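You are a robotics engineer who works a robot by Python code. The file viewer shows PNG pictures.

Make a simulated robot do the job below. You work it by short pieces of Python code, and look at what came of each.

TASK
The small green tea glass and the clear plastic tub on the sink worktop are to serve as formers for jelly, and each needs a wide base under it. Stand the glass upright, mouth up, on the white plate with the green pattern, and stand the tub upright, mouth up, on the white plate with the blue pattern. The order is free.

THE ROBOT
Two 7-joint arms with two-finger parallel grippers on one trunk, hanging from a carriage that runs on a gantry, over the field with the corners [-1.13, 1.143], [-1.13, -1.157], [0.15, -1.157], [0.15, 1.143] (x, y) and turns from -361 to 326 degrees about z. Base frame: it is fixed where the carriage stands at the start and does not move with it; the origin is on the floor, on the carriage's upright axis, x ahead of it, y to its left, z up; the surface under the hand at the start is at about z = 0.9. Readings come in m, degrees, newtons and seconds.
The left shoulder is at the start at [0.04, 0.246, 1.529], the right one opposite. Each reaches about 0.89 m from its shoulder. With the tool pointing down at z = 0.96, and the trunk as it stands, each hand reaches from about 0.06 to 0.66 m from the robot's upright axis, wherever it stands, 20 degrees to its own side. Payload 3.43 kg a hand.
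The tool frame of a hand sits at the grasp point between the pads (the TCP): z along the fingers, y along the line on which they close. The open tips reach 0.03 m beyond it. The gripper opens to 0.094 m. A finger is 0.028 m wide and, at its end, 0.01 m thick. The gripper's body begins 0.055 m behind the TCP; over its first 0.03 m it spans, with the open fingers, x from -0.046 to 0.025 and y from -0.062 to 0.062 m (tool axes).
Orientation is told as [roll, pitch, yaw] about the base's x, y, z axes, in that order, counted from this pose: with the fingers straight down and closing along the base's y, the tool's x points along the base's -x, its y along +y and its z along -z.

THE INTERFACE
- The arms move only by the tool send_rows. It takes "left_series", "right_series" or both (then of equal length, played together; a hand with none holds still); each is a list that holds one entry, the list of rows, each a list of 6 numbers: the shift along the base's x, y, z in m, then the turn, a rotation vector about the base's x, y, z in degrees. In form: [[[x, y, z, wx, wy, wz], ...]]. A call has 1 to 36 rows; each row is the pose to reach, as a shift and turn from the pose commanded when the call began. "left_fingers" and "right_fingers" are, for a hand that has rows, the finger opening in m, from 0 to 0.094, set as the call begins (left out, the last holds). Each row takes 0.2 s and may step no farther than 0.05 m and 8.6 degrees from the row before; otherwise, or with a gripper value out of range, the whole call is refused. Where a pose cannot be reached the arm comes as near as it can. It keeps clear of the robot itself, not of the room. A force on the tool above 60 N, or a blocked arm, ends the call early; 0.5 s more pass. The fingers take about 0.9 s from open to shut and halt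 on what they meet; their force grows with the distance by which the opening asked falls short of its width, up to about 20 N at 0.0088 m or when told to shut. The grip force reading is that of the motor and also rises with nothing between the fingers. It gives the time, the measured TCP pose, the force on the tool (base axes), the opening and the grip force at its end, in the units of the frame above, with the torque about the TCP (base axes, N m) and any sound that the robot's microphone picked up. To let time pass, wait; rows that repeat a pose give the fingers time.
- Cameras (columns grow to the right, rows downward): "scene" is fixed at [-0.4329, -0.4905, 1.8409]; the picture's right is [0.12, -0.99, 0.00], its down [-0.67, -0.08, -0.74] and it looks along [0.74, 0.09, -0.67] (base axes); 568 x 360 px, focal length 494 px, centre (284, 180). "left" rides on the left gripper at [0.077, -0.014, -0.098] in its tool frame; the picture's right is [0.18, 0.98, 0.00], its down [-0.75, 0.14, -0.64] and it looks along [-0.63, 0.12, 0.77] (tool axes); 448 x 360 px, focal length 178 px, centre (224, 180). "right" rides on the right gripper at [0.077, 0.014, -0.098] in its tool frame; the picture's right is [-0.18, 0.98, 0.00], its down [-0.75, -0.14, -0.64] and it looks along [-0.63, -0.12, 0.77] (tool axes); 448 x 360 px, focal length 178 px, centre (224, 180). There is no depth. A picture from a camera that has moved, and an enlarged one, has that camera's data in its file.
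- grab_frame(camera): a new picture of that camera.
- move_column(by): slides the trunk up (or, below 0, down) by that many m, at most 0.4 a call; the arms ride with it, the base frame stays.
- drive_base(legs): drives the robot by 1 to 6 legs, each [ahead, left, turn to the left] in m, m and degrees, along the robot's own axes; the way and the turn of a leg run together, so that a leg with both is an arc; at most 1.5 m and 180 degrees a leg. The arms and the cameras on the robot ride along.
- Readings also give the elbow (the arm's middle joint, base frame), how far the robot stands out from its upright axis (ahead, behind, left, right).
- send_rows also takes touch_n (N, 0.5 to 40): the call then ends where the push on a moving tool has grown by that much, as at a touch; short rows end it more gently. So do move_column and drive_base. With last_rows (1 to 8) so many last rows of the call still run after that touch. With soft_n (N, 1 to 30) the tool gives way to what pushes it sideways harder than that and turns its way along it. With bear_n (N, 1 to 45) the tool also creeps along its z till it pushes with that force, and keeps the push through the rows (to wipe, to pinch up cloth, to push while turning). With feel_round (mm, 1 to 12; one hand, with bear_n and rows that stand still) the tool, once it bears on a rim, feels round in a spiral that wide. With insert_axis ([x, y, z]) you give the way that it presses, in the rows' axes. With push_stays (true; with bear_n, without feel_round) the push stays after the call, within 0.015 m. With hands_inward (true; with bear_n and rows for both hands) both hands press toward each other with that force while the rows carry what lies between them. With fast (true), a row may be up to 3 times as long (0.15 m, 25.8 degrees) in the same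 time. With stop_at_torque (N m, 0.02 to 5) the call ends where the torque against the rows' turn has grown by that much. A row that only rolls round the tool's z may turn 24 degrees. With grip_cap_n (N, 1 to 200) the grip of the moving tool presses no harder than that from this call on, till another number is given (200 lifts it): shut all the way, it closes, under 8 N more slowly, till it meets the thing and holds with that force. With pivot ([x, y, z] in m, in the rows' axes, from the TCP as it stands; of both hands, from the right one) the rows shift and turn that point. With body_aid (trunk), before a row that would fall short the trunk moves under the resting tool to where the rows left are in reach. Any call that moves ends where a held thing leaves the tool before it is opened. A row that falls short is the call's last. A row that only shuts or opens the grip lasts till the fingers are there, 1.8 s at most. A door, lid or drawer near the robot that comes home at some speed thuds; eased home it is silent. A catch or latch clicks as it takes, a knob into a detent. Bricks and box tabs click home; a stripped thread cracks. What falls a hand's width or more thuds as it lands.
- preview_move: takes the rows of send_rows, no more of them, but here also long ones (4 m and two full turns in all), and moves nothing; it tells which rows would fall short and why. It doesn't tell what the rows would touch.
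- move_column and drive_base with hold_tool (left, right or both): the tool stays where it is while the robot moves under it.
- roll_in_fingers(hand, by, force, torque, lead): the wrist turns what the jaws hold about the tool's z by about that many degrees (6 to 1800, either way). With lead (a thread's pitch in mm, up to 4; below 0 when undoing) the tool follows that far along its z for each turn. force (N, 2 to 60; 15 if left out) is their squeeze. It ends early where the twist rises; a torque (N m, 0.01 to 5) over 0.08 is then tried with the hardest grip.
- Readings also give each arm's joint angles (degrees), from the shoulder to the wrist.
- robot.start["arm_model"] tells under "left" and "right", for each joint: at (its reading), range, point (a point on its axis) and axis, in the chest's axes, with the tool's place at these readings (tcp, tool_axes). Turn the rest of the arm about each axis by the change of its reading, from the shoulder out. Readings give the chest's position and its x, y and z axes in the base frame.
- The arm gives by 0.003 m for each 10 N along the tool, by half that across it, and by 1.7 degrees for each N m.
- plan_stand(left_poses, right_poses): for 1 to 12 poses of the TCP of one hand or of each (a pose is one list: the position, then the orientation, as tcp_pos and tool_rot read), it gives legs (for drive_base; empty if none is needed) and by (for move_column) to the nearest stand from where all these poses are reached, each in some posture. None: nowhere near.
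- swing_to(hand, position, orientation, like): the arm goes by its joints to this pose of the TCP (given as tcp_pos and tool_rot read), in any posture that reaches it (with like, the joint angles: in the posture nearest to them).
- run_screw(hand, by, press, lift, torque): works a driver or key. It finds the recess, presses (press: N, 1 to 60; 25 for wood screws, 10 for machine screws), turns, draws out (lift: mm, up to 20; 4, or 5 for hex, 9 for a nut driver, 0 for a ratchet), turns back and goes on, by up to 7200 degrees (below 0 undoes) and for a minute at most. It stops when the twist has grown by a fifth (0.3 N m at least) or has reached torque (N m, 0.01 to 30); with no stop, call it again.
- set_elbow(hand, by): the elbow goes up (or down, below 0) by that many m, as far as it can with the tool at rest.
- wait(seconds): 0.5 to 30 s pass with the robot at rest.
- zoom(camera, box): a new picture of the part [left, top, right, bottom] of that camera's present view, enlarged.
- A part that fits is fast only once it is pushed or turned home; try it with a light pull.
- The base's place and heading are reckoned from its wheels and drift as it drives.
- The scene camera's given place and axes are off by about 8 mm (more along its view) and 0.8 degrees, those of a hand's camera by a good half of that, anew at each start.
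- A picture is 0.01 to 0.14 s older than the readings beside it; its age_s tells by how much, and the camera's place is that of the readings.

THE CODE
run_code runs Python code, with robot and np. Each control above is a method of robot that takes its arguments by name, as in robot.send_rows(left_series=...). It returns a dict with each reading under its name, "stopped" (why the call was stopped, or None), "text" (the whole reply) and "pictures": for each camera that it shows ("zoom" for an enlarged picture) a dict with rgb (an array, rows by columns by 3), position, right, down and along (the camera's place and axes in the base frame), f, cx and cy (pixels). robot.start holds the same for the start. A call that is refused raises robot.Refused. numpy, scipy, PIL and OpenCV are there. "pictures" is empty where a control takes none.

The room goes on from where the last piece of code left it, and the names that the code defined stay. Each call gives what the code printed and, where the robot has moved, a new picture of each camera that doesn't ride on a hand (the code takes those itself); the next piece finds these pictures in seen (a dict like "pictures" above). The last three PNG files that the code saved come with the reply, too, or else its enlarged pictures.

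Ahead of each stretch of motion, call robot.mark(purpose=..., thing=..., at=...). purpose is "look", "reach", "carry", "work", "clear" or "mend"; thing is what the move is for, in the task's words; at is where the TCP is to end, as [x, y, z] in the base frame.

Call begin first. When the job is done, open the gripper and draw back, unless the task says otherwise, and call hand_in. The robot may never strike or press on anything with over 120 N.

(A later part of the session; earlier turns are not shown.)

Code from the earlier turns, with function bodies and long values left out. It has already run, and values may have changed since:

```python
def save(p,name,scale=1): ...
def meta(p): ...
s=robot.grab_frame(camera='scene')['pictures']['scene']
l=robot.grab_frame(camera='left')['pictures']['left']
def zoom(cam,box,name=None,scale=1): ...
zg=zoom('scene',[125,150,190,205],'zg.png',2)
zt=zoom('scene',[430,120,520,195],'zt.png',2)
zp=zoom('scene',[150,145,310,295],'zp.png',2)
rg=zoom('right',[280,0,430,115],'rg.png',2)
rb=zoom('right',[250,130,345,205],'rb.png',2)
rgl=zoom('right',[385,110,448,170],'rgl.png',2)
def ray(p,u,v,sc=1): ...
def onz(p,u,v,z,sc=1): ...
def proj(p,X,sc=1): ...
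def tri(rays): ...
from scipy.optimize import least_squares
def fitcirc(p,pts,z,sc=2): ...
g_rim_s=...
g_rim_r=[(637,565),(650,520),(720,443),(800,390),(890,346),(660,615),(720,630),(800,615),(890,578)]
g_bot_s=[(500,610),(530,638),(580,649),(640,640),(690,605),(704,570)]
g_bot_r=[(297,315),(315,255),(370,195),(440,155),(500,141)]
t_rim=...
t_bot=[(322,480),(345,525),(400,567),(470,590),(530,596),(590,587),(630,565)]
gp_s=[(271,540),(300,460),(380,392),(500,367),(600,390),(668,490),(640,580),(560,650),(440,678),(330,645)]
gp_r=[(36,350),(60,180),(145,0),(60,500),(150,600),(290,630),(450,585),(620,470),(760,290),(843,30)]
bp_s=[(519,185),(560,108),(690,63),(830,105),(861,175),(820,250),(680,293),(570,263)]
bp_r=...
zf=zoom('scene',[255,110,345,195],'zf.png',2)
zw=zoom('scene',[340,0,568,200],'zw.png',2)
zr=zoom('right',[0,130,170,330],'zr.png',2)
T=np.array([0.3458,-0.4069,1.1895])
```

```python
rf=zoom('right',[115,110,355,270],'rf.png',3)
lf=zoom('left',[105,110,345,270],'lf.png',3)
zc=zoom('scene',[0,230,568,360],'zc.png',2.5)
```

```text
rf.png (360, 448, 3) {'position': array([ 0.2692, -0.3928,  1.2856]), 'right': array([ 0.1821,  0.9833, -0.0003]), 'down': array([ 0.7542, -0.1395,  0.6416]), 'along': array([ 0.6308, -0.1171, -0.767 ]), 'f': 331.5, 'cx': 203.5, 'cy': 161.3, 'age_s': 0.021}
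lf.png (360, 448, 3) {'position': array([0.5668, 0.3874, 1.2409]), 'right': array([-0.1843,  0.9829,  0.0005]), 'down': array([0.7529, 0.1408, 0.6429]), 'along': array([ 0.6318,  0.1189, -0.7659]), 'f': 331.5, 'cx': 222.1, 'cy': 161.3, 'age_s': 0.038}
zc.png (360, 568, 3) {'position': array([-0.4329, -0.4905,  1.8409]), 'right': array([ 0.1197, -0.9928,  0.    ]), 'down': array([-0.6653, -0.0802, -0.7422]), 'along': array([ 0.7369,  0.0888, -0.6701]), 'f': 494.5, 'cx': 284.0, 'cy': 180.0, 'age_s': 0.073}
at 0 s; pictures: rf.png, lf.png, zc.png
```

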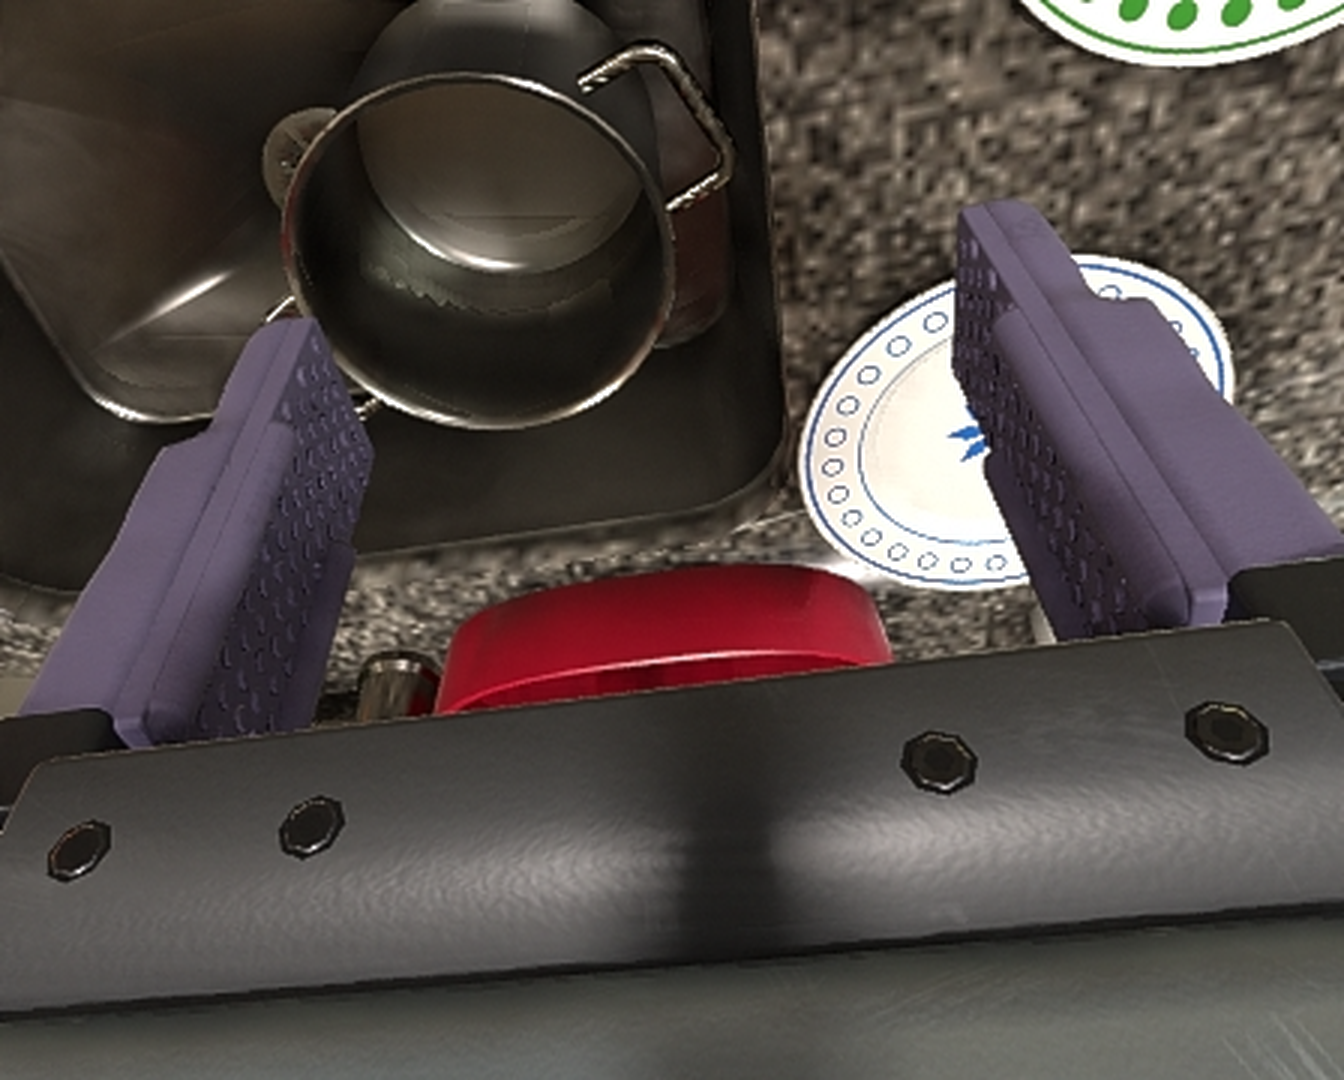

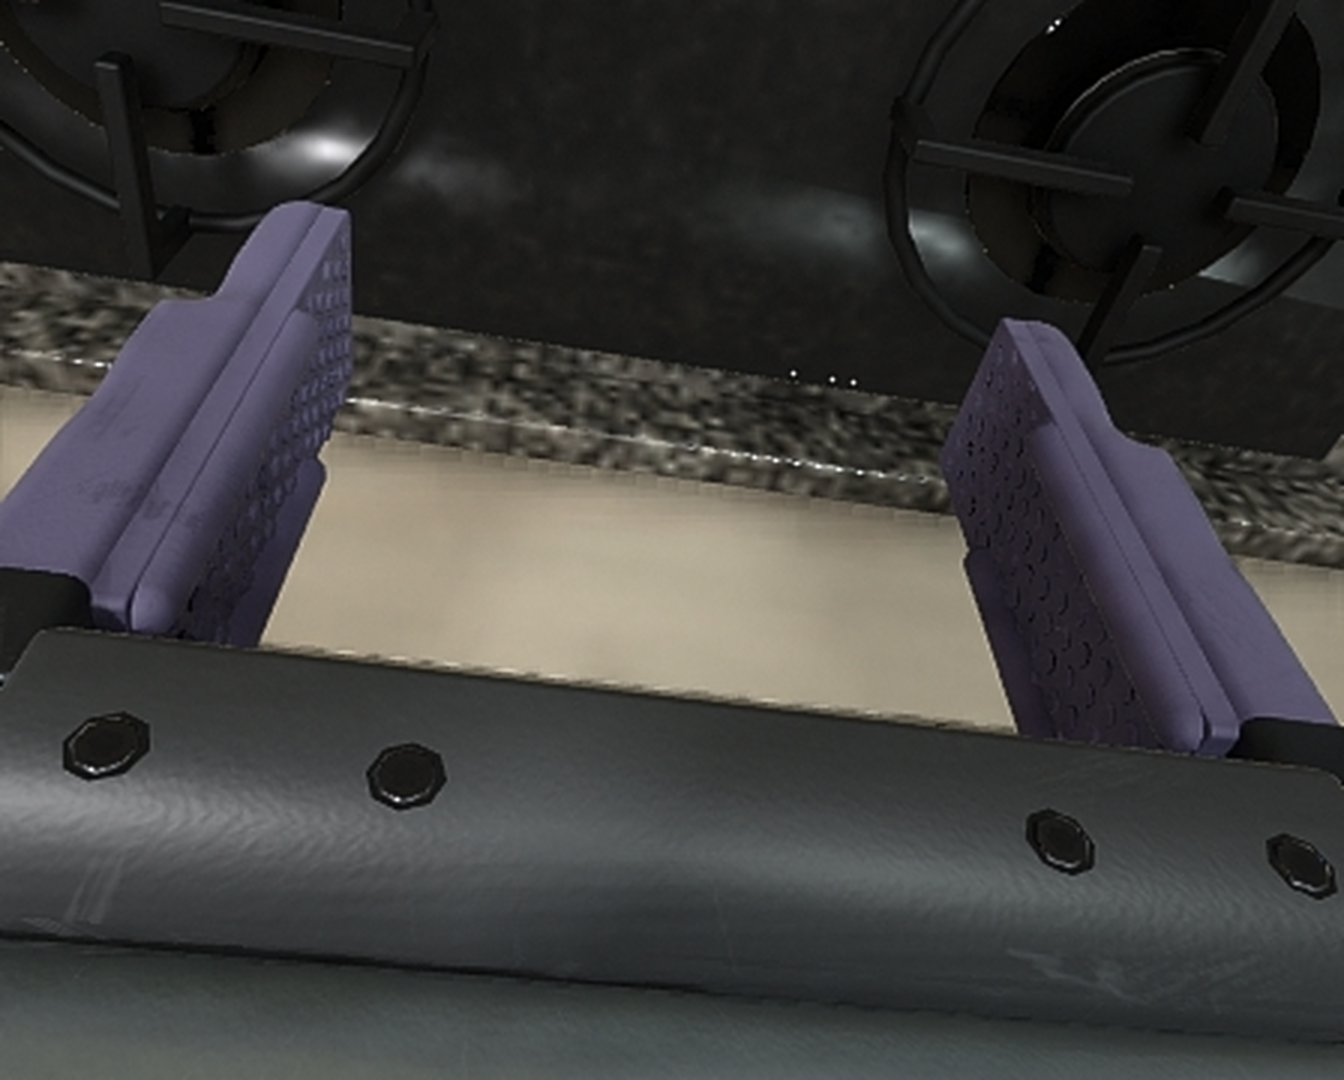

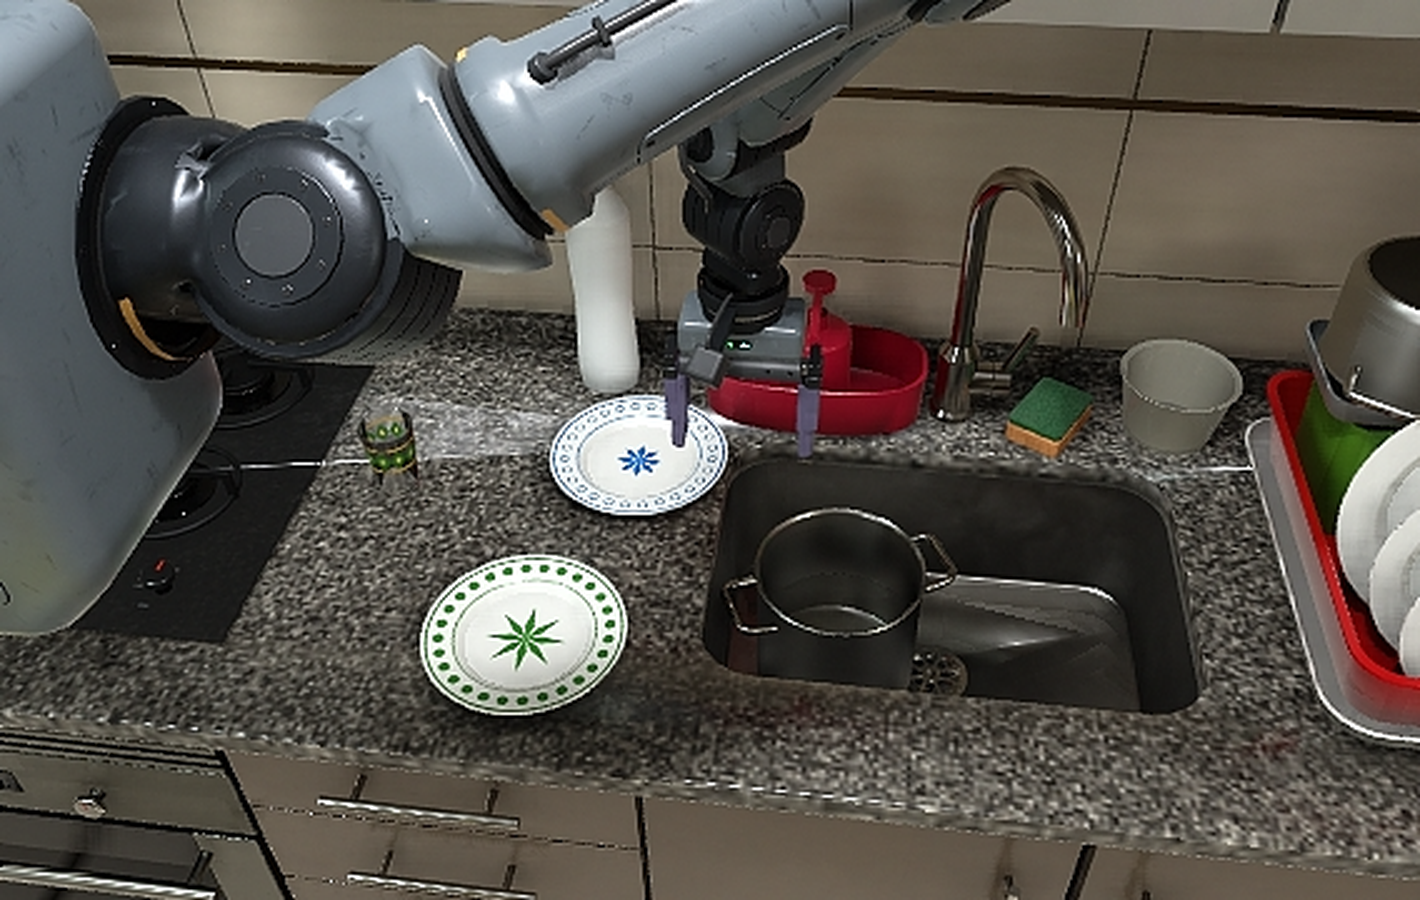

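```python
from scipy.spatial.transform import Rotation as Rot, Slerp
R0=np.diag([-1.,1,-1])
def toolR(rpy): return Rot.from_euler('xyz',rpy,degrees=True).as_matrix()@R0
def corr(p,c):
    M=np.stack([p['right'],p['down'],p['along']],1)
    M2=M@Rot.from_rotvec(c[3:6]).as_matrix()
    q=dict(p);q['position']=np.array(p['position'])+M@c[:3];q['right'],q['down'],q['along']=M2.T
    return q
TR=np.array([0.3460,-0.4069,1.1890]);TL=np.array([0.6439,0.4002,1.1429])
def ang(p,X,uv,sc,sig): return ((proj(p,X,sc)[0]-np.array(uv))/sig)
def circres(p,pts,c,R,sc=2,sig=0.0006):
    P=np.array([onz(p,u,v,c[2],sc) for u,v in pts])
    return (np.linalg.norm(P[:,:2]-np.array(c[:2]),axis=1)-R)/sig
def lineres(p,a,b,dirv,sc,sig):
    n=np.cross(ray(p,*a,sc)[1],ray(p,*b,sc)[1]);n/=np.linalg.norm(n)
    return [n@np.array(dirv)/sig]
names=dict(cs=np.zeros(6),cr=np.zeros(6),cl=np.zeros(6),tip=[0.012,0.047,0.03],scr=[0.02,0.022,0.041,-0.065],
 zc=[0.9],gl=[0.51,-0.01,0.987,0.028,0.0215],gp=[0.32,-0.2,0.905,0.92,0.1],bp=[0.58,-0.26,0.905,0.92,0.1],tb=[0.72,-0.86,0.98,0.065,0.048],hob=[0.75,0.1])
def unpack(x,names):
    o={};i=0
    for k,v in names.items(): o[k]=x[i:i+len(v)];i+=len(v)
    return o
def res0(o):
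    E=[]
    cs,cr,cl=o['cs'],o['cr'],o['cl']
    E+=list(cs/np.r_[0.006,0.006,0.012,[np.radians(0.7)]*3])
    for c in (cr,cl): E+=list(c/np.r_[[0.003]*3,[np.radians(0.4)]*3])
    a,b,c=o['tip'];E+=[(a-0.0125)/0.002,(b-0.047)/0.0005,(c-0.03)/0.001,(o['zc'][0]-0.9)/0.006]
    sx,y1,y2,sz=o['scr']
    P=[(a,-b,c),(a,b,c),(-a,-b,c),(-a,b,c),(sx,-y2,sz),(sx,-y1,sz),(sx,y1,sz),(sx,y2,sz)]
    uvR=[(316,318),(959,209),(374,456),(952,370),(79,850),(311,826),(939,762),(1226,733)]
    uvL=[(350,210),(1004,319),(353,374),(942,459),(106,745),(406,776),(1060,842),(1301,866)]
    for i,Pt in enumerate(P):
        sg=[3,3,5,5,1.5,1.5,1.5,1.5][i]
        E+=list(ang(corr(rf,cr),TR+R0@Pt,uvR[i],3,sg));E+=list(ang(corr(lf,cl),TL+R0@Pt,uvL[i],3,sg))
    Z=corr(zf,cs)
    for Pt,uv in [(P[1],(344,583)),(P[0],(733,613)),(P[4],(705,334)),(P[5],(626,328))]:
        E+=list(ang(Z,TR+R0@Pt,uv,2,3))
    zc_=o['zc'][0];g=o['gl']
    E+=list(circres(corr(zg,cs),g_rim_s,g[:3],g[3]))+list(circres(corr(rgl,cr),g_rim_r,g[:3],g[3]))
    E+=list(circres(corr(zg,cs),g_bot_s,[g[0],g[1],zc_+0.001],g[4],sig=0.001))+list(circres(corr(rgl,cr),g_bot_r,[g[0],g[1],zc_+0.001],g[4],sig=0.001))
    g=o['gp']
    E+=list(ang(corr(zp,cs),g[:3],(474,531),2,1.5))+list(ang(corr(rg,cr),g[:3],(378,257),2,1.5))
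    E+=list(circres(corr(zp,cs),gp_s,g[[0,1,3]],g[4],sig=0.0015))+list(circres(corr(rg,cr),gp_r,g[[0,1,3]],g[4],sig=0.0015))
    g=o['bp']
    E+=list(ang(corr(zp,cs),g[:3],(692,189),2,1.5))
    E+=list(circres(corr(zp,cs),bp_s,g[[0,1,3]],g[4],sig=0.001))+list(circres(corr(rb,cr),bp_r,g[[0,1,3]],g[4],sig=0.001))
    g=o['tb']
    E+=list(circres(corr(zt,cs),t_rim,g[:3],g[3]))+list(circres(corr(zt,cs),t_bot,[g[0],g[1],zc_],g[4]))
    E+=list(circres(corr(zr,cr),[(320,380),(332,403),(360,421),(345,361)],g[:3],g[3],sig=0.004))
    H=np.r_[o['hob'],zc_+0.004]
    E+=list(ang(corr(s,cs),H,(375,366),2.5,2))+list(ang(corr(l,cl),H,(133,267),2,2))
    W=corr(zw,cs)
    E+=lineres(W,(310,132),(1136,168),[0,1,0],2,0.003)+lineres(W,(0,354),(1020,413),[0,1,0],2,0.003)
    E+=lineres(W,(746,43),(646,498),[0,0,1],2,0.004)+lineres(W,(29,235),(39,460),[0,0,1],2,0.008)
    return E
x0=np.concatenate([np.array(v,float) for v in names.values()])
sol=least_squares(lambda x:res0(unpack(x,names)),x0,x_scale=0.01)
O=unpack(sol.x,names);SD=unpack(np.sqrt(np.diag(np.linalg.inv(sol.jac.T@sol.jac))),names)
print(sol.cost,len(sol.fun))
for k in O: print(k,O[k],SD[k])
S=corr(s,O['cs']);W=corr(zw,O['cs']);ZT=corr(zt,O['cs'])
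zc_=O['zc'][0]
print('upstand foot',onz(ZT,250,322,zc_,2),onz(ZT,830,365,zc_,2))
print('tap base',onz(W,460,592,zc_,2))
def onx(p,u,v,x,sc=1):
    o,d=ray(p,u,v,sc); return o+d*(x-o[0])/d[0]
for x in [0.45,0.5,0.55,0.6,0.65,0.7]:
    print(x,'cab',onx(W,800,43,x,2),'spout',onx(W,635,468,x,2),'top',onx(W,552,240,x,2))
print('bottle',onz(S,610,378,zc_,2.5),'sponge',onz(W,603,590,zc_+0.03,2))
print('tray',onz(W,885,625,zc_+0.02,2),'red',onz(W,917,555,zc_+0.11,2))
print(robot.preview_move(left_series=[[[-0.13,-0.41,-0.08,0,0,0],[-0.13,-0.41,-0.18,0,0,0],[-0.32,-0.6,-0.17,0,0,0]]]))
```

```text
97.87749653532825 173
cs [-0.0038 -0.0021  0.0015  0.0084 -0.0129  0.0071] [0.0026 0.0025 0.0045 0.0023 0.0025 0.0015]
cr [-0.0039 -0.0017 -0.005  -0.0143 -0.0034  0.0042] [0.0003 0.0007 0.0011 0.0024 0.0021 0.0015]
cl [-0.0022 -0.0009 -0.0011  0.0098 -0.0031  0.0071] [0.0004 0.0007 0.0011 0.0039 0.0032 0.0018]
tip [0.0134 0.0472 0.0302] [0.0003 0.0003 0.0009]
scr [ 0.023   0.0216  0.0393 -0.0621] [0.0009 0.0003 0.0006 0.0012]
zc [0.8941] [0.002]
gl [ 0.5277 -0.0022  0.9837  0.0287  0.0217] [0.0017 0.0017 0.0018 0.0002 0.0007]
gp [ 0.3234 -0.1965  0.8997  0.9152  0.1012] [0.0011 0.0011 0.0022 0.0021 0.0006]
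bp [ 0.5913 -0.2645  0.9012  0.9149  0.1009] [0.0026 0.0011 0.0029 0.0027 0.0007]
tb [ 0.7234 -0.8645  0.9726  0.0662  0.0482] [0.0027 0.0028 0.0019 0.0004 0.0007]
hob [0.7661 0.1027] [0.0024 0.002 ]
upstand foot [ 0.7997 -0.804   0.8941] [ 0.7971 -0.9811  0.8941]
tap base [ 0.7271 -0.6168  0.8941]
0.45 cab [ 0.45   -0.7087  1.4806] spout [ 0.45   -0.6753  1.2234] top [ 0.45   -0.6062  1.3682]
0.5 cab [ 0.5    -0.7213  1.4602] spout [ 0.5    -0.686   1.1883] top [ 0.5    -0.613   1.3413]
0.55 cab [ 0.55   -0.7339  1.4397] spout [ 0.55   -0.6967  1.1533] top [ 0.55   -0.6198  1.3144]
0.6 cab [ 0.6    -0.7465  1.4192] spout [ 0.6    -0.7074  1.1182] top [ 0.6    -0.6266  1.2876]
0.65 cab [ 0.65   -0.7591  1.3987] spout [ 0.65   -0.7182  1.0831] top [ 0.65   -0.6334  1.2607]
0.7 cab [ 0.7    -0.7718  1.3782] spout [ 0.7    -0.7289  1.048 ] top [ 0.7    -0.6402  1.2338]
bottle [ 0.7463 -0.2007  0.8941] sponge [ 0.7053 -0.7262  0.9241]
tray [ 0.6978 -0.9454  0.9141] red [ 0.6727 -0.9399  1.0041]
{'stopped': None, 'text': "left hand would fall short: row 3 (row 3: the arm would meet the robot's body; short by 0.133 m and 0.0 degrees; the last pose is in reach with the trunk moved by -0.1 m; with body_aid the robot looks for a place from which the rows are in reach)", 'left hand would fall short': "row 3 (row 3: the arm would meet the robot's body; short by 0.133 m and 0.0 degrees; the last pose is in reach with the trunk moved by -0.1 m; with body_aid the robot looks for a place from which the rows are in reach)", 'pictures': {}}
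at 0 s; pictures: scene
```

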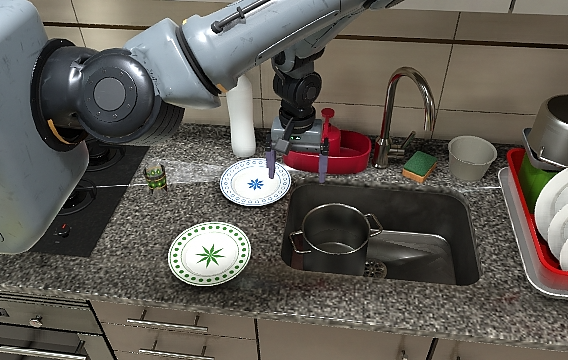

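```python
ZR=corr(zr,O['cr'])
print('spout end',tri([ray(W,635,468,2),ray(ZR,352,497,2)]))
print('red corner',tri([ray(W,922,545,2),ray(ZR,292,415,2)]))
print('grey corner',tri([ray(W,975,468,2),ray(ZR,180,517,2)]))
def pv(hand,poses,off):
    T0=np.array(robot.start[hand+'_tcp_pos'])
    rows=[]
    for p,R in poses:
        rows.append(list(np.array(p)-np.array(off)-T0)+list(R.as_rotvec(degrees=True)))
    return robot.preview_move(**{hand+'_series':[[list(map(float,r_)) for r_ in rows]]})['text']
Rz=lambda a:Rot.from_euler('z',a,degrees=True)
for dz in [-0.08,-0.1,-0.12,-0.15]:
    for y1,y2 in [(0,0),(-25,-50)]:
        print(dz,y1,y2,pv('left',[((0.525,-0.003,1.05),Rz(y1)),((0.525,-0.003,0.965),Rz(y1)),((0.525,-0.003,1.03),Rz(y1)),((0.323,-0.197,1.03),Rz(y2)),((0.323,-0.197,0.965),Rz(y2)),((0.323,-0.197,1.06),Rz(y2)),((0.33,0.25,1.1),Rz(0))],(0,0,dz)))
def tubpose(c,yaw,z,tilt=10,rad=0.058):
    R=Rz(yaw)*Rot.from_euler('x',-tilt,degrees=True)
    u=Rz(yaw).apply([0,1,0])
    return (np.r_[c[0],c[1],z]+rad*u,R)
print(tubpose((0.723,-0.865),55,0.96)[1].as_matrix()@R0)
for off in [(0.1,-0.3,-0.1),(0.1,-0.35,-0.1),(0.1,-0.4,-0.1),(0.08,-0.38,-0.12),(0.12,-0.35,-0.12),(0.1,-0.35,-0.15)]:
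    print(off,pv('right',[tubpose((0.55,-0.865),55,1.08),tubpose((0.723,-0.865),55,1.04),tubpose((0.723,-0.865),55,0.96),tubpose((0.70,-0.865),55,1.0),tubpose((0.5,-0.83),65,1.03),tubpose((0.48,-0.55),90,1.04),tubpose((0.59,-0.264),115,1.03),tubpose((0.59,-0.264),115,0.96)],off))
ztop=zoom('scene',[20,0,260,110],'ztop.png',2)
zrack=zoom('scene',[440,80,568,310],'zrack.png',2)
zsp=zoom('right',[60,200,140,330],'zsp.png',2)
```

```text
spout end (array([ 0.5651, -0.7005,  1.1409]), [np.float64(0.0014695826307692215), np.float64(0.0014695826307692928)])
red corner (array([ 0.7065, -0.9547,  0.9884]), [np.float64(4.624318220823137e-05), np.float64(4.6243182208215744e-05)])
grey corner (array([ 0.674 , -0.9571,  1.0866]), [np.float64(0.0020503765479141694), np.float64(0.0020503765479143827)])
-0.08 0 0 left hand would fall short: row 1, 4, 5, 6, 7 (row 1: the arm would meet the robot's body; short by 0.07 m and 0.0 degrees; another posture of the arm reaches the last pose; with body_aid the robot looks for a place from which the rows are in reach)
-0.08 -25 -50 left hand would fall short: row 1, 2, 3, 4, 5, 6, 7 (row 1: the arm would meet the robot's body; short by 0.267 m and 16.0 degrees; another posture of the arm reaches the last pose; with body_aid the robot looks for a place from which the rows are in reach)
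-0.1 0 0 left hand would fall short: row 1, 4, 5, 6, 7 (row 1: the arm would meet the robot's body; short by 0.082 m and 0.0 degrees; another posture of the arm reaches the last pose; with body_aid the robot looks for a place from which the rows are in reach)
-0.1 -25 -50 left hand would fall short: row 1, 2, 3, 4, 5, 6, 7 (row 1: the arm would meet the robot's body; short by 0.279 m and 17.0 degrees; another posture of the arm reaches the last pose; with body_aid the robot looks for a place from which the rows are in reach)
-0.12 0 0 left hand would fall short: row 1, 4, 5, 6, 7 (row 1: the arm would meet the robot's body; short by 0.07 m and 0.0 degrees; another posture of the arm reaches the last pose; with body_aid the robot looks for a place from which the rows are in reach)
-0.12 -25 -50 left hand would fall short: row 1, 2, 3, 4, 5, 6, 7 (row 1: the arm would meet the robot's body; short by 0.305 m and 18.0 degrees; another posture of the arm reaches the last pose; with body_aid the robot looks for a place from which the rows are in reach)
-0.15 0 0 left hand would fall short: row 1, 2, 3, 4, 5, 6, 7 (row 1: the arm would meet the robot's body; short by 0.292 m and 0.0 degrees; another posture of the arm reaches the last pose; with body_aid the robot looks for a place from which the rows are in reach)
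-0.15 -25 -50 left hand would fall short: row 1, 2, 3, 4, 5, 6, 7 (row 1: the arm would meet the robot's body; short by 0.317 m and 19.0 degrees; another posture of the arm reaches the last pose; with body_aid the robot looks for a place from which the rows are in reach)
[[-0.5736 -0.8067  0.1422]
 [-0.8192  0.5649 -0.0996]
 [ 0.     -0.1736 -0.9848]]
(0.1, -0.3, -0.1) right hand would fall short: row 2, 3, 4, 5, 7, 8 (row 2: joint 1, 2 at its end (1 is at the shoulder); short by 0.024 m and 0.0 degrees; another posture of the arm reaches the last pose; with body_aid the robot looks for a place from which the rows are in reach)
(0.1, -0.35, -0.1) right hand would fall short: row 2, 3, 4, 5, 6, 7, 8 (row 2: joint 1, 2 at its end (1 is at the shoulder); short by 0.019 m and 0.0 degrees; another posture of the arm reaches the last pose; with body_aid the robot looks for a place from which the rows are in reach)
(0.1, -0.4, -0.1) right hand would fall short: row 2, 3, 4, 5, 6, 7, 8 (row 2: joint 1, 2 at its end (1 is at the shoulder); short by 0.022 m and 0.0 degrees; another posture of the arm reaches the last pose; with body_aid the robot looks for a place from which the rows are in reach)
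(0.08, -0.38, -0.12) right hand would fall short: row 2, 3, 4, 6, 7, 8 (row 2: joint 1, 2 at its end (1 is at the shoulder); short by 0.019 m and 0.0 degrees; another posture of the arm reaches the last pose; with body_aid the robot looks for a place from which the rows are in reach)
(0.12, -0.35, -0.12) right hand would fall short: row 3, 6, 7, 8 (row 3: joint 1, 2 at its end (1 is at the shoulder); short by 0.061 m and 0.0 degrees; another posture of the arm reaches the last pose; with body_aid the robot looks for a place from which the rows are in reach)
(0.1, -0.35, -0.15) right hand would fall short: row 3, 7, 8 (row 3: joint 1, 2 at its end (1 is at the shoulder); short by 0.051 m and 0.0 degrees; another posture of the arm reaches the last pose; with body_aid the robot looks for a place from which the rows are in reach)
ztop.png (360, 568, 3) {'position': array([-0.4329, -0.4905,  1.8409]), 'right': array([ 0.1197, -0.9928,  0.    ]), 'down': array([-0.6653, -0.0802, -0.7422]), 'along': array([ 0.7369,  0.0888, -0.6701]), 'f': 1170.4, 'cx': 624.8, 'cy': 426.0, 'age_s': 0.073}
zrack.png (360, 568, 3) {'position': array([-0.4329, -0.4905,  1.8409]), 'right': array([ 0.1197, -0.9928,  0.    ]), 'down': array([-0.6653, -0.0802, -0.7422]), 'along': array([ 0.7369,  0.0888, -0.6701]), 'f': 774.1, 'cx': 123.5, 'cy': 156.5, 'age_s': 0.073}
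zsp.png (360, 448, 3) {'position': array([ 0.2692, -0.3928,  1.2856]), 'right': array([ 0.1821,  0.9833, -0.0003]), 'down': array([ 0.7542, -0.1395,  0.6416]), 'along': array([ 0.6308, -0.1171, -0.767 ]), 'f': 491.8, 'cx': 567.4, 'cy': -55.4, 'age_s': 0.021}
at 0 s; pictures: scene, ztop.png, zrack.png, zsp.png
```

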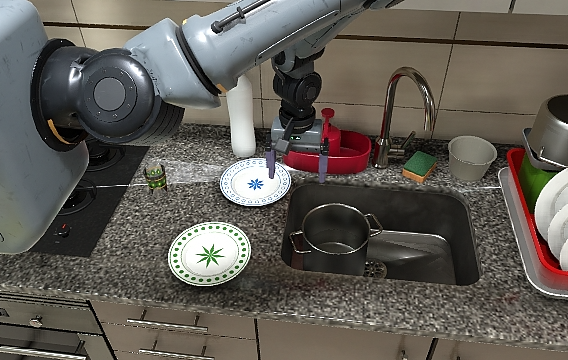

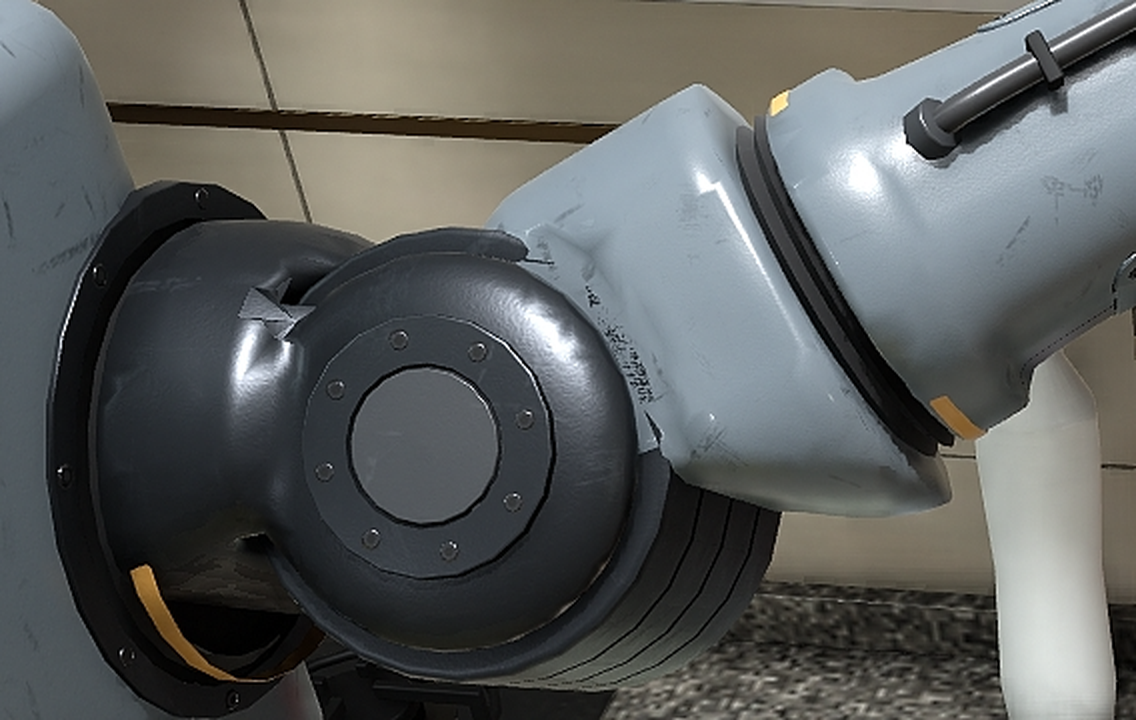

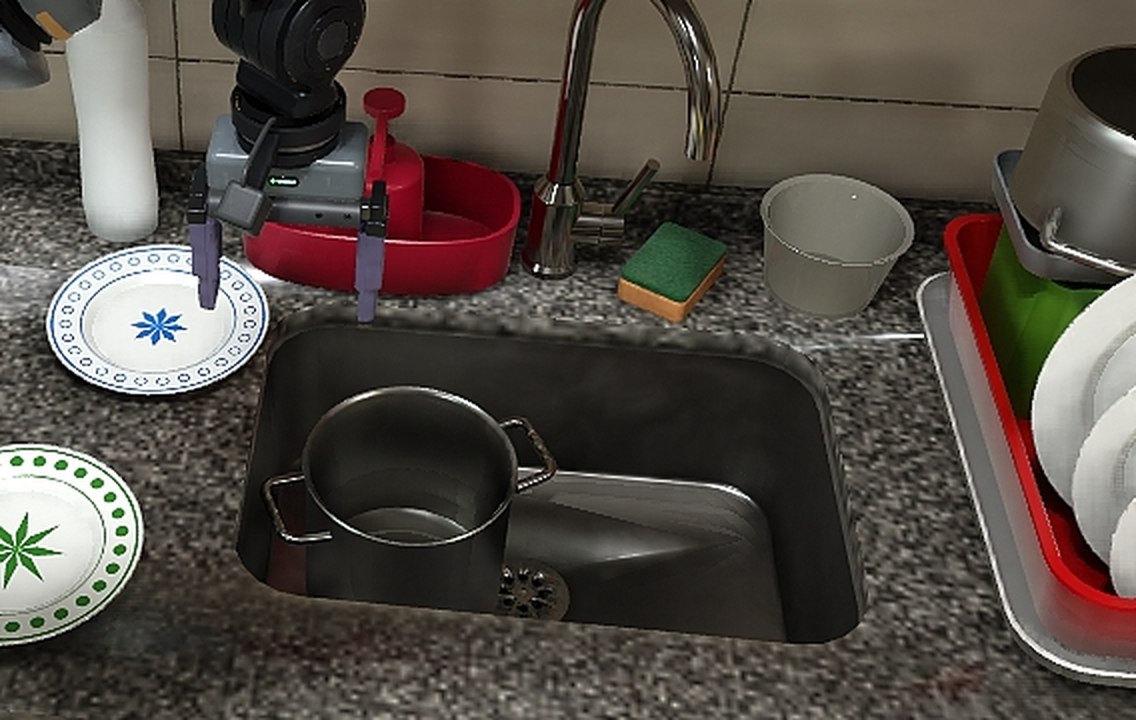

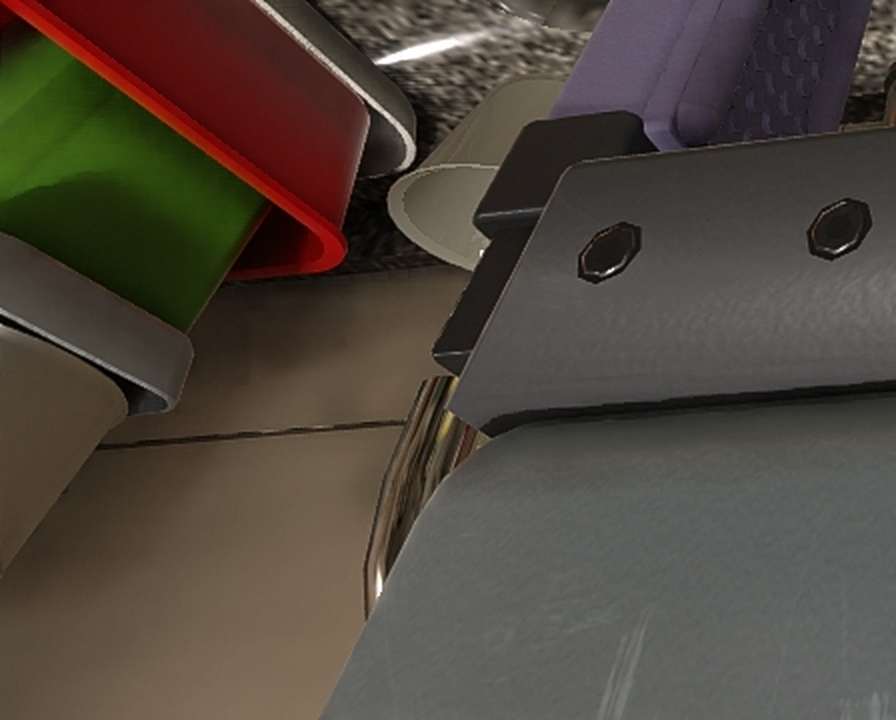

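```python
AM=robot.start['arm_model']
def fk(hand,q):
    m=AM[hand];R=np.eye(3);t=np.zeros(3);pts=[]
    for i in range(7):
        p=np.array(m['point'][i]);a=np.array(m['axis'][i]);a=a/np.linalg.norm(a)
        pts.append(R@p+t)
        Ri=Rot.from_rotvec(a*np.radians(q[i]-m['at'][i])).as_matrix()
        t=R@(p-Ri@p)+t;R=R@Ri
    return R@np.array(m['tcp'])+t,R@np.array(m['tool_axes']).T,np.array(pts)
def ik(hand,p,R,chest,q0,ez=None,w=0.0002):
    m=AM[hand];lo,hi=np.array(m['range']).T
    def f(q):
        t,Rt,pts=fk(hand,q)
        e=list(t+chest-p)+list(0.3*Rot.from_matrix(Rt@(R.as_matrix()@R0).T).as_rotvec())
        e+=list(w*np.radians(q-q0))
        if ez is not None: e.append(0.02*(pts[3][2]+chest[2]-ez))
        return e
    so=least_squares(f,np.clip(q0,lo+.1,hi-.1),bounds=(lo,hi))
    t,Rt,pts=fk(hand,so.x)
    return so.x,np.linalg.norm(so.fun[:6]),pts+chest
for off in [(0,-0.40,0),(0,-0.43,0),(0,-0.43,-0.08)]:
    print(off,pv('left',[((0.525,-0.003,1.07),Rz(0)),((0.525,-0.003,0.965),Rz(0)),((0.525,-0.003,1.03),Rz(0)),((0.323,-0.197,1.03),Rz(0)),((0.323,-0.197,0.965),Rz(0)),((0.323,-0.197,1.06),Rz(0)),((0.32,-0.15,1.12),Rz(0))],off))
for off in [(0.1,-0.43,0),(0.13,-0.43,0),(0.12,-0.43,-0.08),(0.09,-0.43,-0.08)]:
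    print(off,pv('right',[tubpose((0.55,-0.865),55,1.08),tubpose((0.723,-0.865),55,1.03),tubpose((0.723,-0.865),55,0.965),tubpose((0.70,-0.865),55,1.0),tubpose((0.5,-0.85),60,1.03),tubpose((0.48,-0.55),90,1.04),tubpose((0.59,-0.264),115,1.03),tubpose((0.59,-0.264),115,0.97)],off))
    chest=np.array(off)+[0,0,1.53]
    for nm,(p,R) in [('tub',tubpose((0.723,-0.865),55,0.965)),('plate',tubpose((0.59,-0.264),115,0.97))]:
        for ez in [1.25,1.35,1.45]:
            q,e,pts=ik('right',p,R,chest,np.array([30,40,0,60,0,-40,0.]),ez)
            print('   ',nm,q.round(0),round(e,4),'elbow',pts[3].round(3),'j5',pts[4].round(3),'j6',pts[5].round(3))
```

```text
(0, -0.4, 0) left hand would fall short: row 6, 7 (row 6: the arm would meet the robot's body; short by 0.019 m and 0.0 degrees; another posture of the arm reaches the last pose; with body_aid the robot looks for a place from which the rows are in reach)
(0, -0.43, 0) left hand would fall short: row 6, 7 (row 6: the arm would meet the robot's body; short by 0.006 m and 0.0 degrees; another posture of the arm reaches the last pose; with body_aid the robot looks for a place from which the rows are in reach)
(0, -0.43, -0.08) left hand would fall short: row 1, 4, 5, 6, 7 (row 1: the arm would meet the robot's body; short by 0.039 m and 0.0 degrees; another posture of the arm reaches the last pose; with body_aid the robot looks for a place from which the rows are in reach)
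(0.1, -0.43, 0) right hand would fall short: row 2, 3, 4, 5, 6, 7, 8 (row 2: joint 1, 2 at its end (1 is at the shoulder); short by 0.169 m and 0.0 degrees; another posture of the arm reaches the last pose; with body_aid the robot looks for a place from which the rows are in reach)
    tub [ 26.  16.   1.  53. -27. -69. -36.] 0.0 elbow [ 0.309 -0.773  1.251] j5 [ 0.576 -0.834  1.173] j6 [ 0.648 -0.813  1.152]
    tub [ 50.  33. -65.  42. -55. -26.  27.] 0.0 elbow [ 0.377 -0.838  1.348] j5 [ 0.634 -0.84   1.224] j6 [ 0.648 -0.813  1.152]
    tub [  78.   26. -147.   53.  -28.   12.   81.] 0.0 elbow [ 0.44  -0.809  1.44 ] j5 [ 0.626 -0.794  1.224] j6 [ 0.648 -0.813  1.152]
    plate [ 28. -12. -52.  54. -30. -69. -33.] 0.0 elbow [ 0.308 -0.581  1.25 ] j5 [ 0.493 -0.377  1.177] j6 [ 0.508 -0.302  1.157]
    plate [ 56. -16. -99.  44. -56. -28.  28.] 0.0 elbow [ 0.401 -0.556  1.347] j5 [ 0.526 -0.329  1.228] j6 [ 0.507 -0.302  1.157]
    plate [  69.  -23. -132.   49.  -47.   -3.   56.] 0.0 elbow [ 0.416 -0.523  1.404] j5 [ 0.499 -0.309  1.235] j6 [ 0.507 -0.302  1.157]
(0.13, -0.43, 0) right hand would fall short: row 2, 3, 4, 5, 6, 7, 8 (row 2: joint 1, 2 at its end (1 is at the shoulder); short by 0.156 m and 0.0 degrees; another posture of the arm reaches the last pose; with body_aid the robot looks for a place from which the rows are in reach)
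    tub [ 22.  22.  -3.  59. -44. -66. -16.] 0.0 elbow [ 0.317 -0.801  1.25 ] j5 [ 0.588 -0.854  1.18 ] j6 [ 0.648 -0.813  1.152]
    tub [ 47.  39. -67.  54. -56. -27.  34.] 0.0 elbow [ 0.383 -0.869  1.348] j5 [ 0.638 -0.841  1.224] j6 [ 0.648 -0.813  1.152]
    tub [  78.   33. -138.   61.  -33.    4.   75.] 0.0 elbow [ 0.454 -0.843  1.445] j5 [ 0.634 -0.801  1.228] j6 [ 0.648 -0.813  1.152]
    plate [ 29.  -9. -59.  58. -41. -68. -16.] 0.0 elbow [ 0.344 -0.594  1.249] j5 [ 0.514 -0.376  1.182] j6 [ 0.508 -0.302  1.157]
    plate [  57.  -14. -104.   53.  -57.  -29.   37.] 0.0 elbow [ 0.435 -0.566  1.348] j5 [ 0.529 -0.325  1.229] j6 [ 0.507 -0.302  1.157]
    plate [  72.  -23. -134.   57.  -45.   -5.   63.] 0.0 elbow [ 0.451 -0.524  1.415] j5 [ 0.502 -0.308  1.235] j6 [ 0.507 -0.302  1.157]
(0.12, -0.43, -0.08) right hand would fall short: row 2, 3, 4, 5, 6, 7, 8 (row 2: joint 1, 2 at its end (1 is at the shoulder); short by 0.042 m and 0.0 degrees; another posture of the arm reaches the last pose; with body_aid the robot looks for a place from which the rows are in reach)
    tub [ 39.  38. -34.  63. -73. -47.  30.] 0.0 elbow [ 0.353 -0.871  1.249] j5 [ 0.635 -0.864  1.21 ] j6 [ 0.648 -0.813  1.152]
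    tub [ 67.  46. -93.  68. -60. -15.  54.] 0.0 elbow [ 0.396 -0.899  1.348] j5 [ 0.644 -0.825  1.229] j6 [ 0.648 -0.813  1.152]
    tub [  93.   35. -147.   74.  -35.    6.   81.] 0.0 elbow [ 0.449 -0.855  1.439] j5 [ 0.632 -0.8    1.227] j6 [ 0.648 -0.813  1.152]
    plate [ 51.  -9. -77.  62. -75. -48.  32.] 0.0 elbow [ 0.421 -0.591  1.249] j5 [ 0.548 -0.338  1.214] j6 [ 0.507 -0.302  1.157]
    plate [  74.  -14. -113.   67.  -61.  -16.   56.] 0.0 elbow [ 0.466 -0.567  1.348] j5 [ 0.517 -0.311  1.234] j6 [ 0.507 -0.302  1.157]
    plate [  88.  -23. -135.   72.  -44.    1.   75.] 0.0 elbow [ 0.462 -0.524  1.418] j5 [ 0.494 -0.309  1.234] j6 [ 0.507 -0.302  1.157]
(0.09, -0.43, -0.08) right hand would fall short: row 2, 3, 4, 5, 6, 7, 8 (row 2: joint 1, 2 at its end (1 is at the shoulder); short by 0.063 m and 0.0 degrees; another posture of the arm reaches the last pose; with body_aid the robot looks for a place from which the rows are in reach)
    tub [ 42.  33. -30.  53. -70. -51.  20.] 0.0 elbow [ 0.345 -0.847  1.249] j5 [ 0.626 -0.866  1.204] j6 [ 0.648 -0.813  1.152]
    tub [ 69.  41. -95.  58. -60. -12.  51.] 0.0 elbow [ 0.388 -0.873  1.347] j5 [ 0.642 -0.82   1.23 ] j6 [ 0.648 -0.813  1.152]
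    tub [  91.   31. -147.   65.  -34.   11.   81.] 0.0 elbow [ 0.43  -0.834  1.427] j5 [ 0.627 -0.795  1.225] j6 [ 0.648 -0.813  1.152]
    plate [ 50. -11. -71.  55. -72. -51.  22.] 0.0 elbow [ 0.388 -0.583  1.249] j5 [ 0.544 -0.348  1.21 ] j6 [ 0.507 -0.302  1.157]
    plate [  74.  -15. -112.   60.  -61.  -13.   51.] 0.0 elbow [ 0.434 -0.561  1.348] j5 [ 0.513 -0.312  1.235] j6 [ 0.507 -0.302  1.157]
    plate [  87.  -23. -135.   65.  -44.    5.   71.] 0.0 elbow [ 0.432 -0.524  1.411] j5 [ 0.489 -0.309  1.233] j6 [ 0.507 -0.302  1.157]
at 0 s; pictures: scene
```

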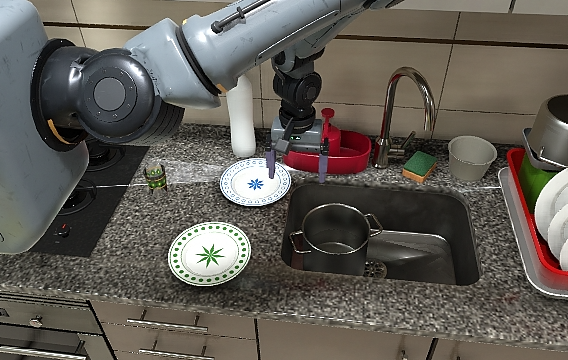

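```python
E=lambda r_,p_,y_:Rot.from_euler('xyz',[r_,p_,y_],degrees=True)
off=(0,-0.40,0)
for pit in [0,-15,-25,-35]:
  for yaw in [0]:
    R=E(0,pit,yaw)
    print(pit,yaw,pv('left',[((0.52,-0.003,1.06),R),((0.525,-0.003,0.96),R),((0.525,-0.003,1.01),R),((0.323,-0.197,1.01),R),((0.323,-0.197,0.96),R),((0.323,-0.197,1.05),R),((0.36,0.02,1.1),R)],off))
q0=np.array(AM['right']['at'])
chest=np.array([0.12,-0.44,1.53])
for tgt in [(0.47,-0.83,1.10),(0.5,-0.83,1.08)]:
  for ez in [1.35,1.42]:
    R=tubpose((0,0),55,1)[1]
    q,e,pts=ik('right',np.array(tgt),R,chest,np.array([30,60,-60,90,-50,-20,60.]),ez)
    print(tgt,ez,q.round(0),e,pts[3])
    for a in np.linspace(0,1,6):
        t,Rt,pts=fk('right',q0+(q-q0)*a);print('    ',(t+chest).round(3),Rt[:,2].round(2),(pts[3]+chest).round(3))
```

```text
0 0 left hand would fall short: row 7 (row 7: the arm would meet the robot's body; short by 0.202 m and 0.0 degrees; another posture of the arm reaches the last pose; with body_aid the robot looks for a place from which the rows are in reach)
-15 0 every row is in reach
-25 0 every row is in reach
-35 0 every row is in reach
(0.47, -0.83, 1.1) 1.35 [  9.  64. -25. 117. -84. -39.  67.] 1.9449574011436056e-05 [ 0.2118 -0.9854  1.3766]
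     [ 0.467 -0.847  1.19 ] [ 0.  0. -1.] [ 0.3   -0.971  1.653]
     [ 0.461 -0.899  1.187] [ 0.07 -0.07 -0.99] [ 0.246 -1.003  1.619]
     [ 0.448 -0.922  1.169] [ 0.1  -0.11 -0.99] [ 0.206 -1.021  1.566]
     [ 0.441 -0.915  1.142] [ 0.1  -0.12 -0.99] [ 0.186 -1.024  1.503]
     [ 0.448 -0.883  1.116] [ 0.11 -0.12 -0.99] [ 0.188 -1.012  1.437]
     [ 0.47 -0.83  1.1 ] [ 0.14 -0.1  -0.98] [ 0.212 -0.985  1.377]
(0.47, -0.83, 1.1) 1.42 [ 23.  72. -46. 118. -75. -34.  69.] 2.668013143570543e-07 [ 0.2308 -1.0004  1.4205]
     [ 0.467 -0.847  1.19 ] [ 0.  0. -1.] [ 0.3   -0.971  1.653]
     [ 0.456 -0.905  1.189] [ 0.07 -0.07 -0.99] [ 0.244 -1.001  1.628]
     [ 0.441 -0.929  1.17 ] [ 0.09 -0.11 -0.99] [ 0.205 -1.019  1.583]
     [ 0.434 -0.919  1.142] [ 0.1  -0.11 -0.99] [ 0.188 -1.025  1.527]
     [ 0.444 -0.883  1.115] [ 0.11 -0.1  -0.99] [ 0.198 -1.019  1.469]
     [ 0.47 -0.83  1.1 ] [ 0.14 -0.1  -0.98] [ 0.231 -1.     1.42 ]
(0.5, -0.83, 1.08) 1.35 [ 12.  58. -26. 109. -84. -42.  61.] 3.138824473608059e-07 [ 0.227  -0.9675  1.3508]
     [ 0.467 -0.847  1.19 ] [ 0.  0. -1.] [ 0.3   -0.971  1.653]
     [ 0.469 -0.908  1.187] [ 0.1  -0.08 -0.99] [ 0.242 -1.006  1.614]
     [ 0.461 -0.938  1.165] [ 0.13 -0.13 -0.98] [ 0.201 -1.023  1.554]
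     [ 0.458 -0.932  1.131] [ 0.12 -0.13 -0.98] [ 0.184 -1.022  1.483]
     [ 0.47  -0.894  1.099] [ 0.12 -0.12 -0.99] [ 0.193 -1.003  1.412]
     [ 0.5  -0.83  1.08] [ 0.14 -0.1  -0.98] [ 0.227 -0.968  1.351]
(0.5, -0.83, 1.08) 1.42 [ 36.  69. -61. 111. -70. -33.  66.] 1.5000255064931384e-07 [ 0.2588 -0.9926  1.42  ]
     [ 0.467 -0.847  1.19 ] [ 0.  0. -1.] [ 0.3   -0.971  1.653]
     [ 0.46  -0.918  1.189] [ 0.08 -0.08 -0.99] [ 0.237 -1.003  1.628]
     [ 0.445 -0.945  1.164] [ 0.11 -0.1  -0.99] [ 0.197 -1.021  1.578]
     [ 0.444 -0.931  1.126] [ 0.11 -0.09 -0.99] [ 0.187 -1.025  1.517]
     [ 0.463 -0.888  1.094] [ 0.11 -0.08 -0.99] [ 0.21  -1.015  1.46 ]
     [ 0.5  -0.83  1.08] [ 0.14 -0.1  -0.98] [ 0.259 -0.993  1.42 ]
at 0 s; pictures: scene
```

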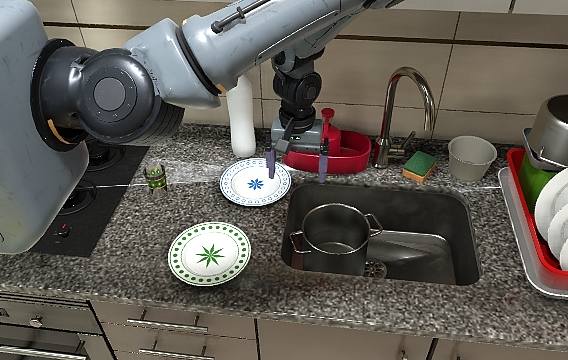

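```python
for oy in [-0.28,-0.32,-0.35]:
  for pit in [-15,-25,-35]:
    for yaw in [0,-20]:
        R=E(0,pit,0);R2=E(0,pit,yaw)
        print(oy,pit,yaw,pv('left',[((0.49,-0.003,1.05),R),((0.525,-0.003,0.96),R),((0.52,-0.003,1.01),R),((0.323,-0.197,1.01),R2),((0.323,-0.197,0.96),R2),((0.31,-0.197,1.04),R2),((0.36,0.1,1.1),R)],(0,oy,0))[:120])
```

```text
-0.28 -15 0 every row is in reach
-0.28 -15 -20 every row is in reach
-0.28 -25 0 every row is in reach
-0.28 -25 -20 every row is in reach
-0.28 -35 0 every row is in reach
-0.28 -35 -20 every row is in reach
-0.32 -15 0 every row is in reach
-0.32 -15 -20 every row is in reach
-0.32 -25 0 left hand would fall short: row 7 (row 7: the arm would meet the robot's body; short by 0.11 m and 0.0 degrees; another 
-0.32 -25 -20 every row is in reach
-0.32 -35 0 every row is in reach
-0.32 -35 -20 every row is in reach
-0.35 -15 0 every row is in reach
-0.35 -15 -20 every row is in reach
-0.35 -25 0 every row is in reach
-0.35 -25 -20 every row is in reach
-0.35 -35 0 every row is in reach
-0.35 -35 -20 every row is in reach
at 0 s; pictures: scene
```

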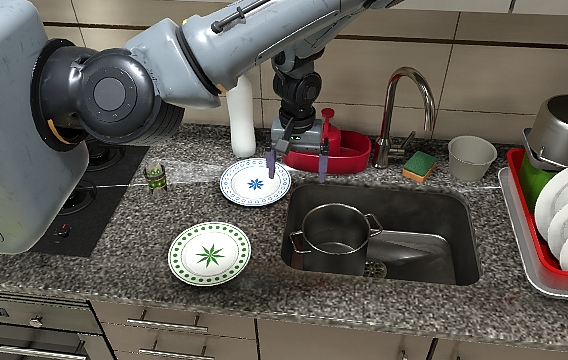

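```python
last=robot.start
def show(r_):
    global last
    last=r_
    print(r_['text'])
robot.mark(purpose='reach',thing='small green tea glass',at=[0.525,-0.003,0.96])
show(robot.drive_base(legs=[[0,-0.28,0]]))
l1=robot.grab_frame(camera='left')['pictures']['left']; save(l1,'left.png',2)
r1=robot.grab_frame(camera='right')['pictures']['right']; save(r1,'right.png',2)
```

```text
clock: 2.2
left_tcp_pos: [0.6452, 0.1158, 1.1443]
left_tool_rot: [0.0, 0.0, 0.0]
left_contact_force: [0.0, 0.1, -0.3]
left_ft_torque: [-0.01, -0.01, -0.03]
left_gripper_width: 0.0939
left_grip_force: 0.1
left_joint angles: [44.1, 10.1, 10.5, 53.3, -1.2, -98.4, -13.4]
left_elbow: [0.2931, 0.0246, 1.3138]
right_tcp_pos: [0.346, -0.6929, 1.1882]
right_tool_rot: [0.0, 0.0, 0.0]
right_contact_force: [0.0, 0.5, 0.8]
right_ft_torque: [-0.01, 0.0, 0.03]
right_gripper_width: 0.0939
right_grip_force: 0.2
right_joint angles: [-38.9, 122.2, 6.1, 123.9, -46.1, 2.0, 137.9]
right_elbow: [0.1801, -0.8152, 1.6516]
trunk travel left (down, up): [-0.682, 0.099]
robot x, y, heading: [-0.0046, -0.287, -0.1]
stands out: [0.691, 0.094, 0.462, 0.615]
chest position: [-0.0, -0.2856, 1.5282]
chest axes: [[1.0, -0.0001, 0.0], [0.0001, 1.0, -0.0001], [0.0, 0.0001, 1.0]]
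at 2 s; pictures: scene, left.png, right.png
```

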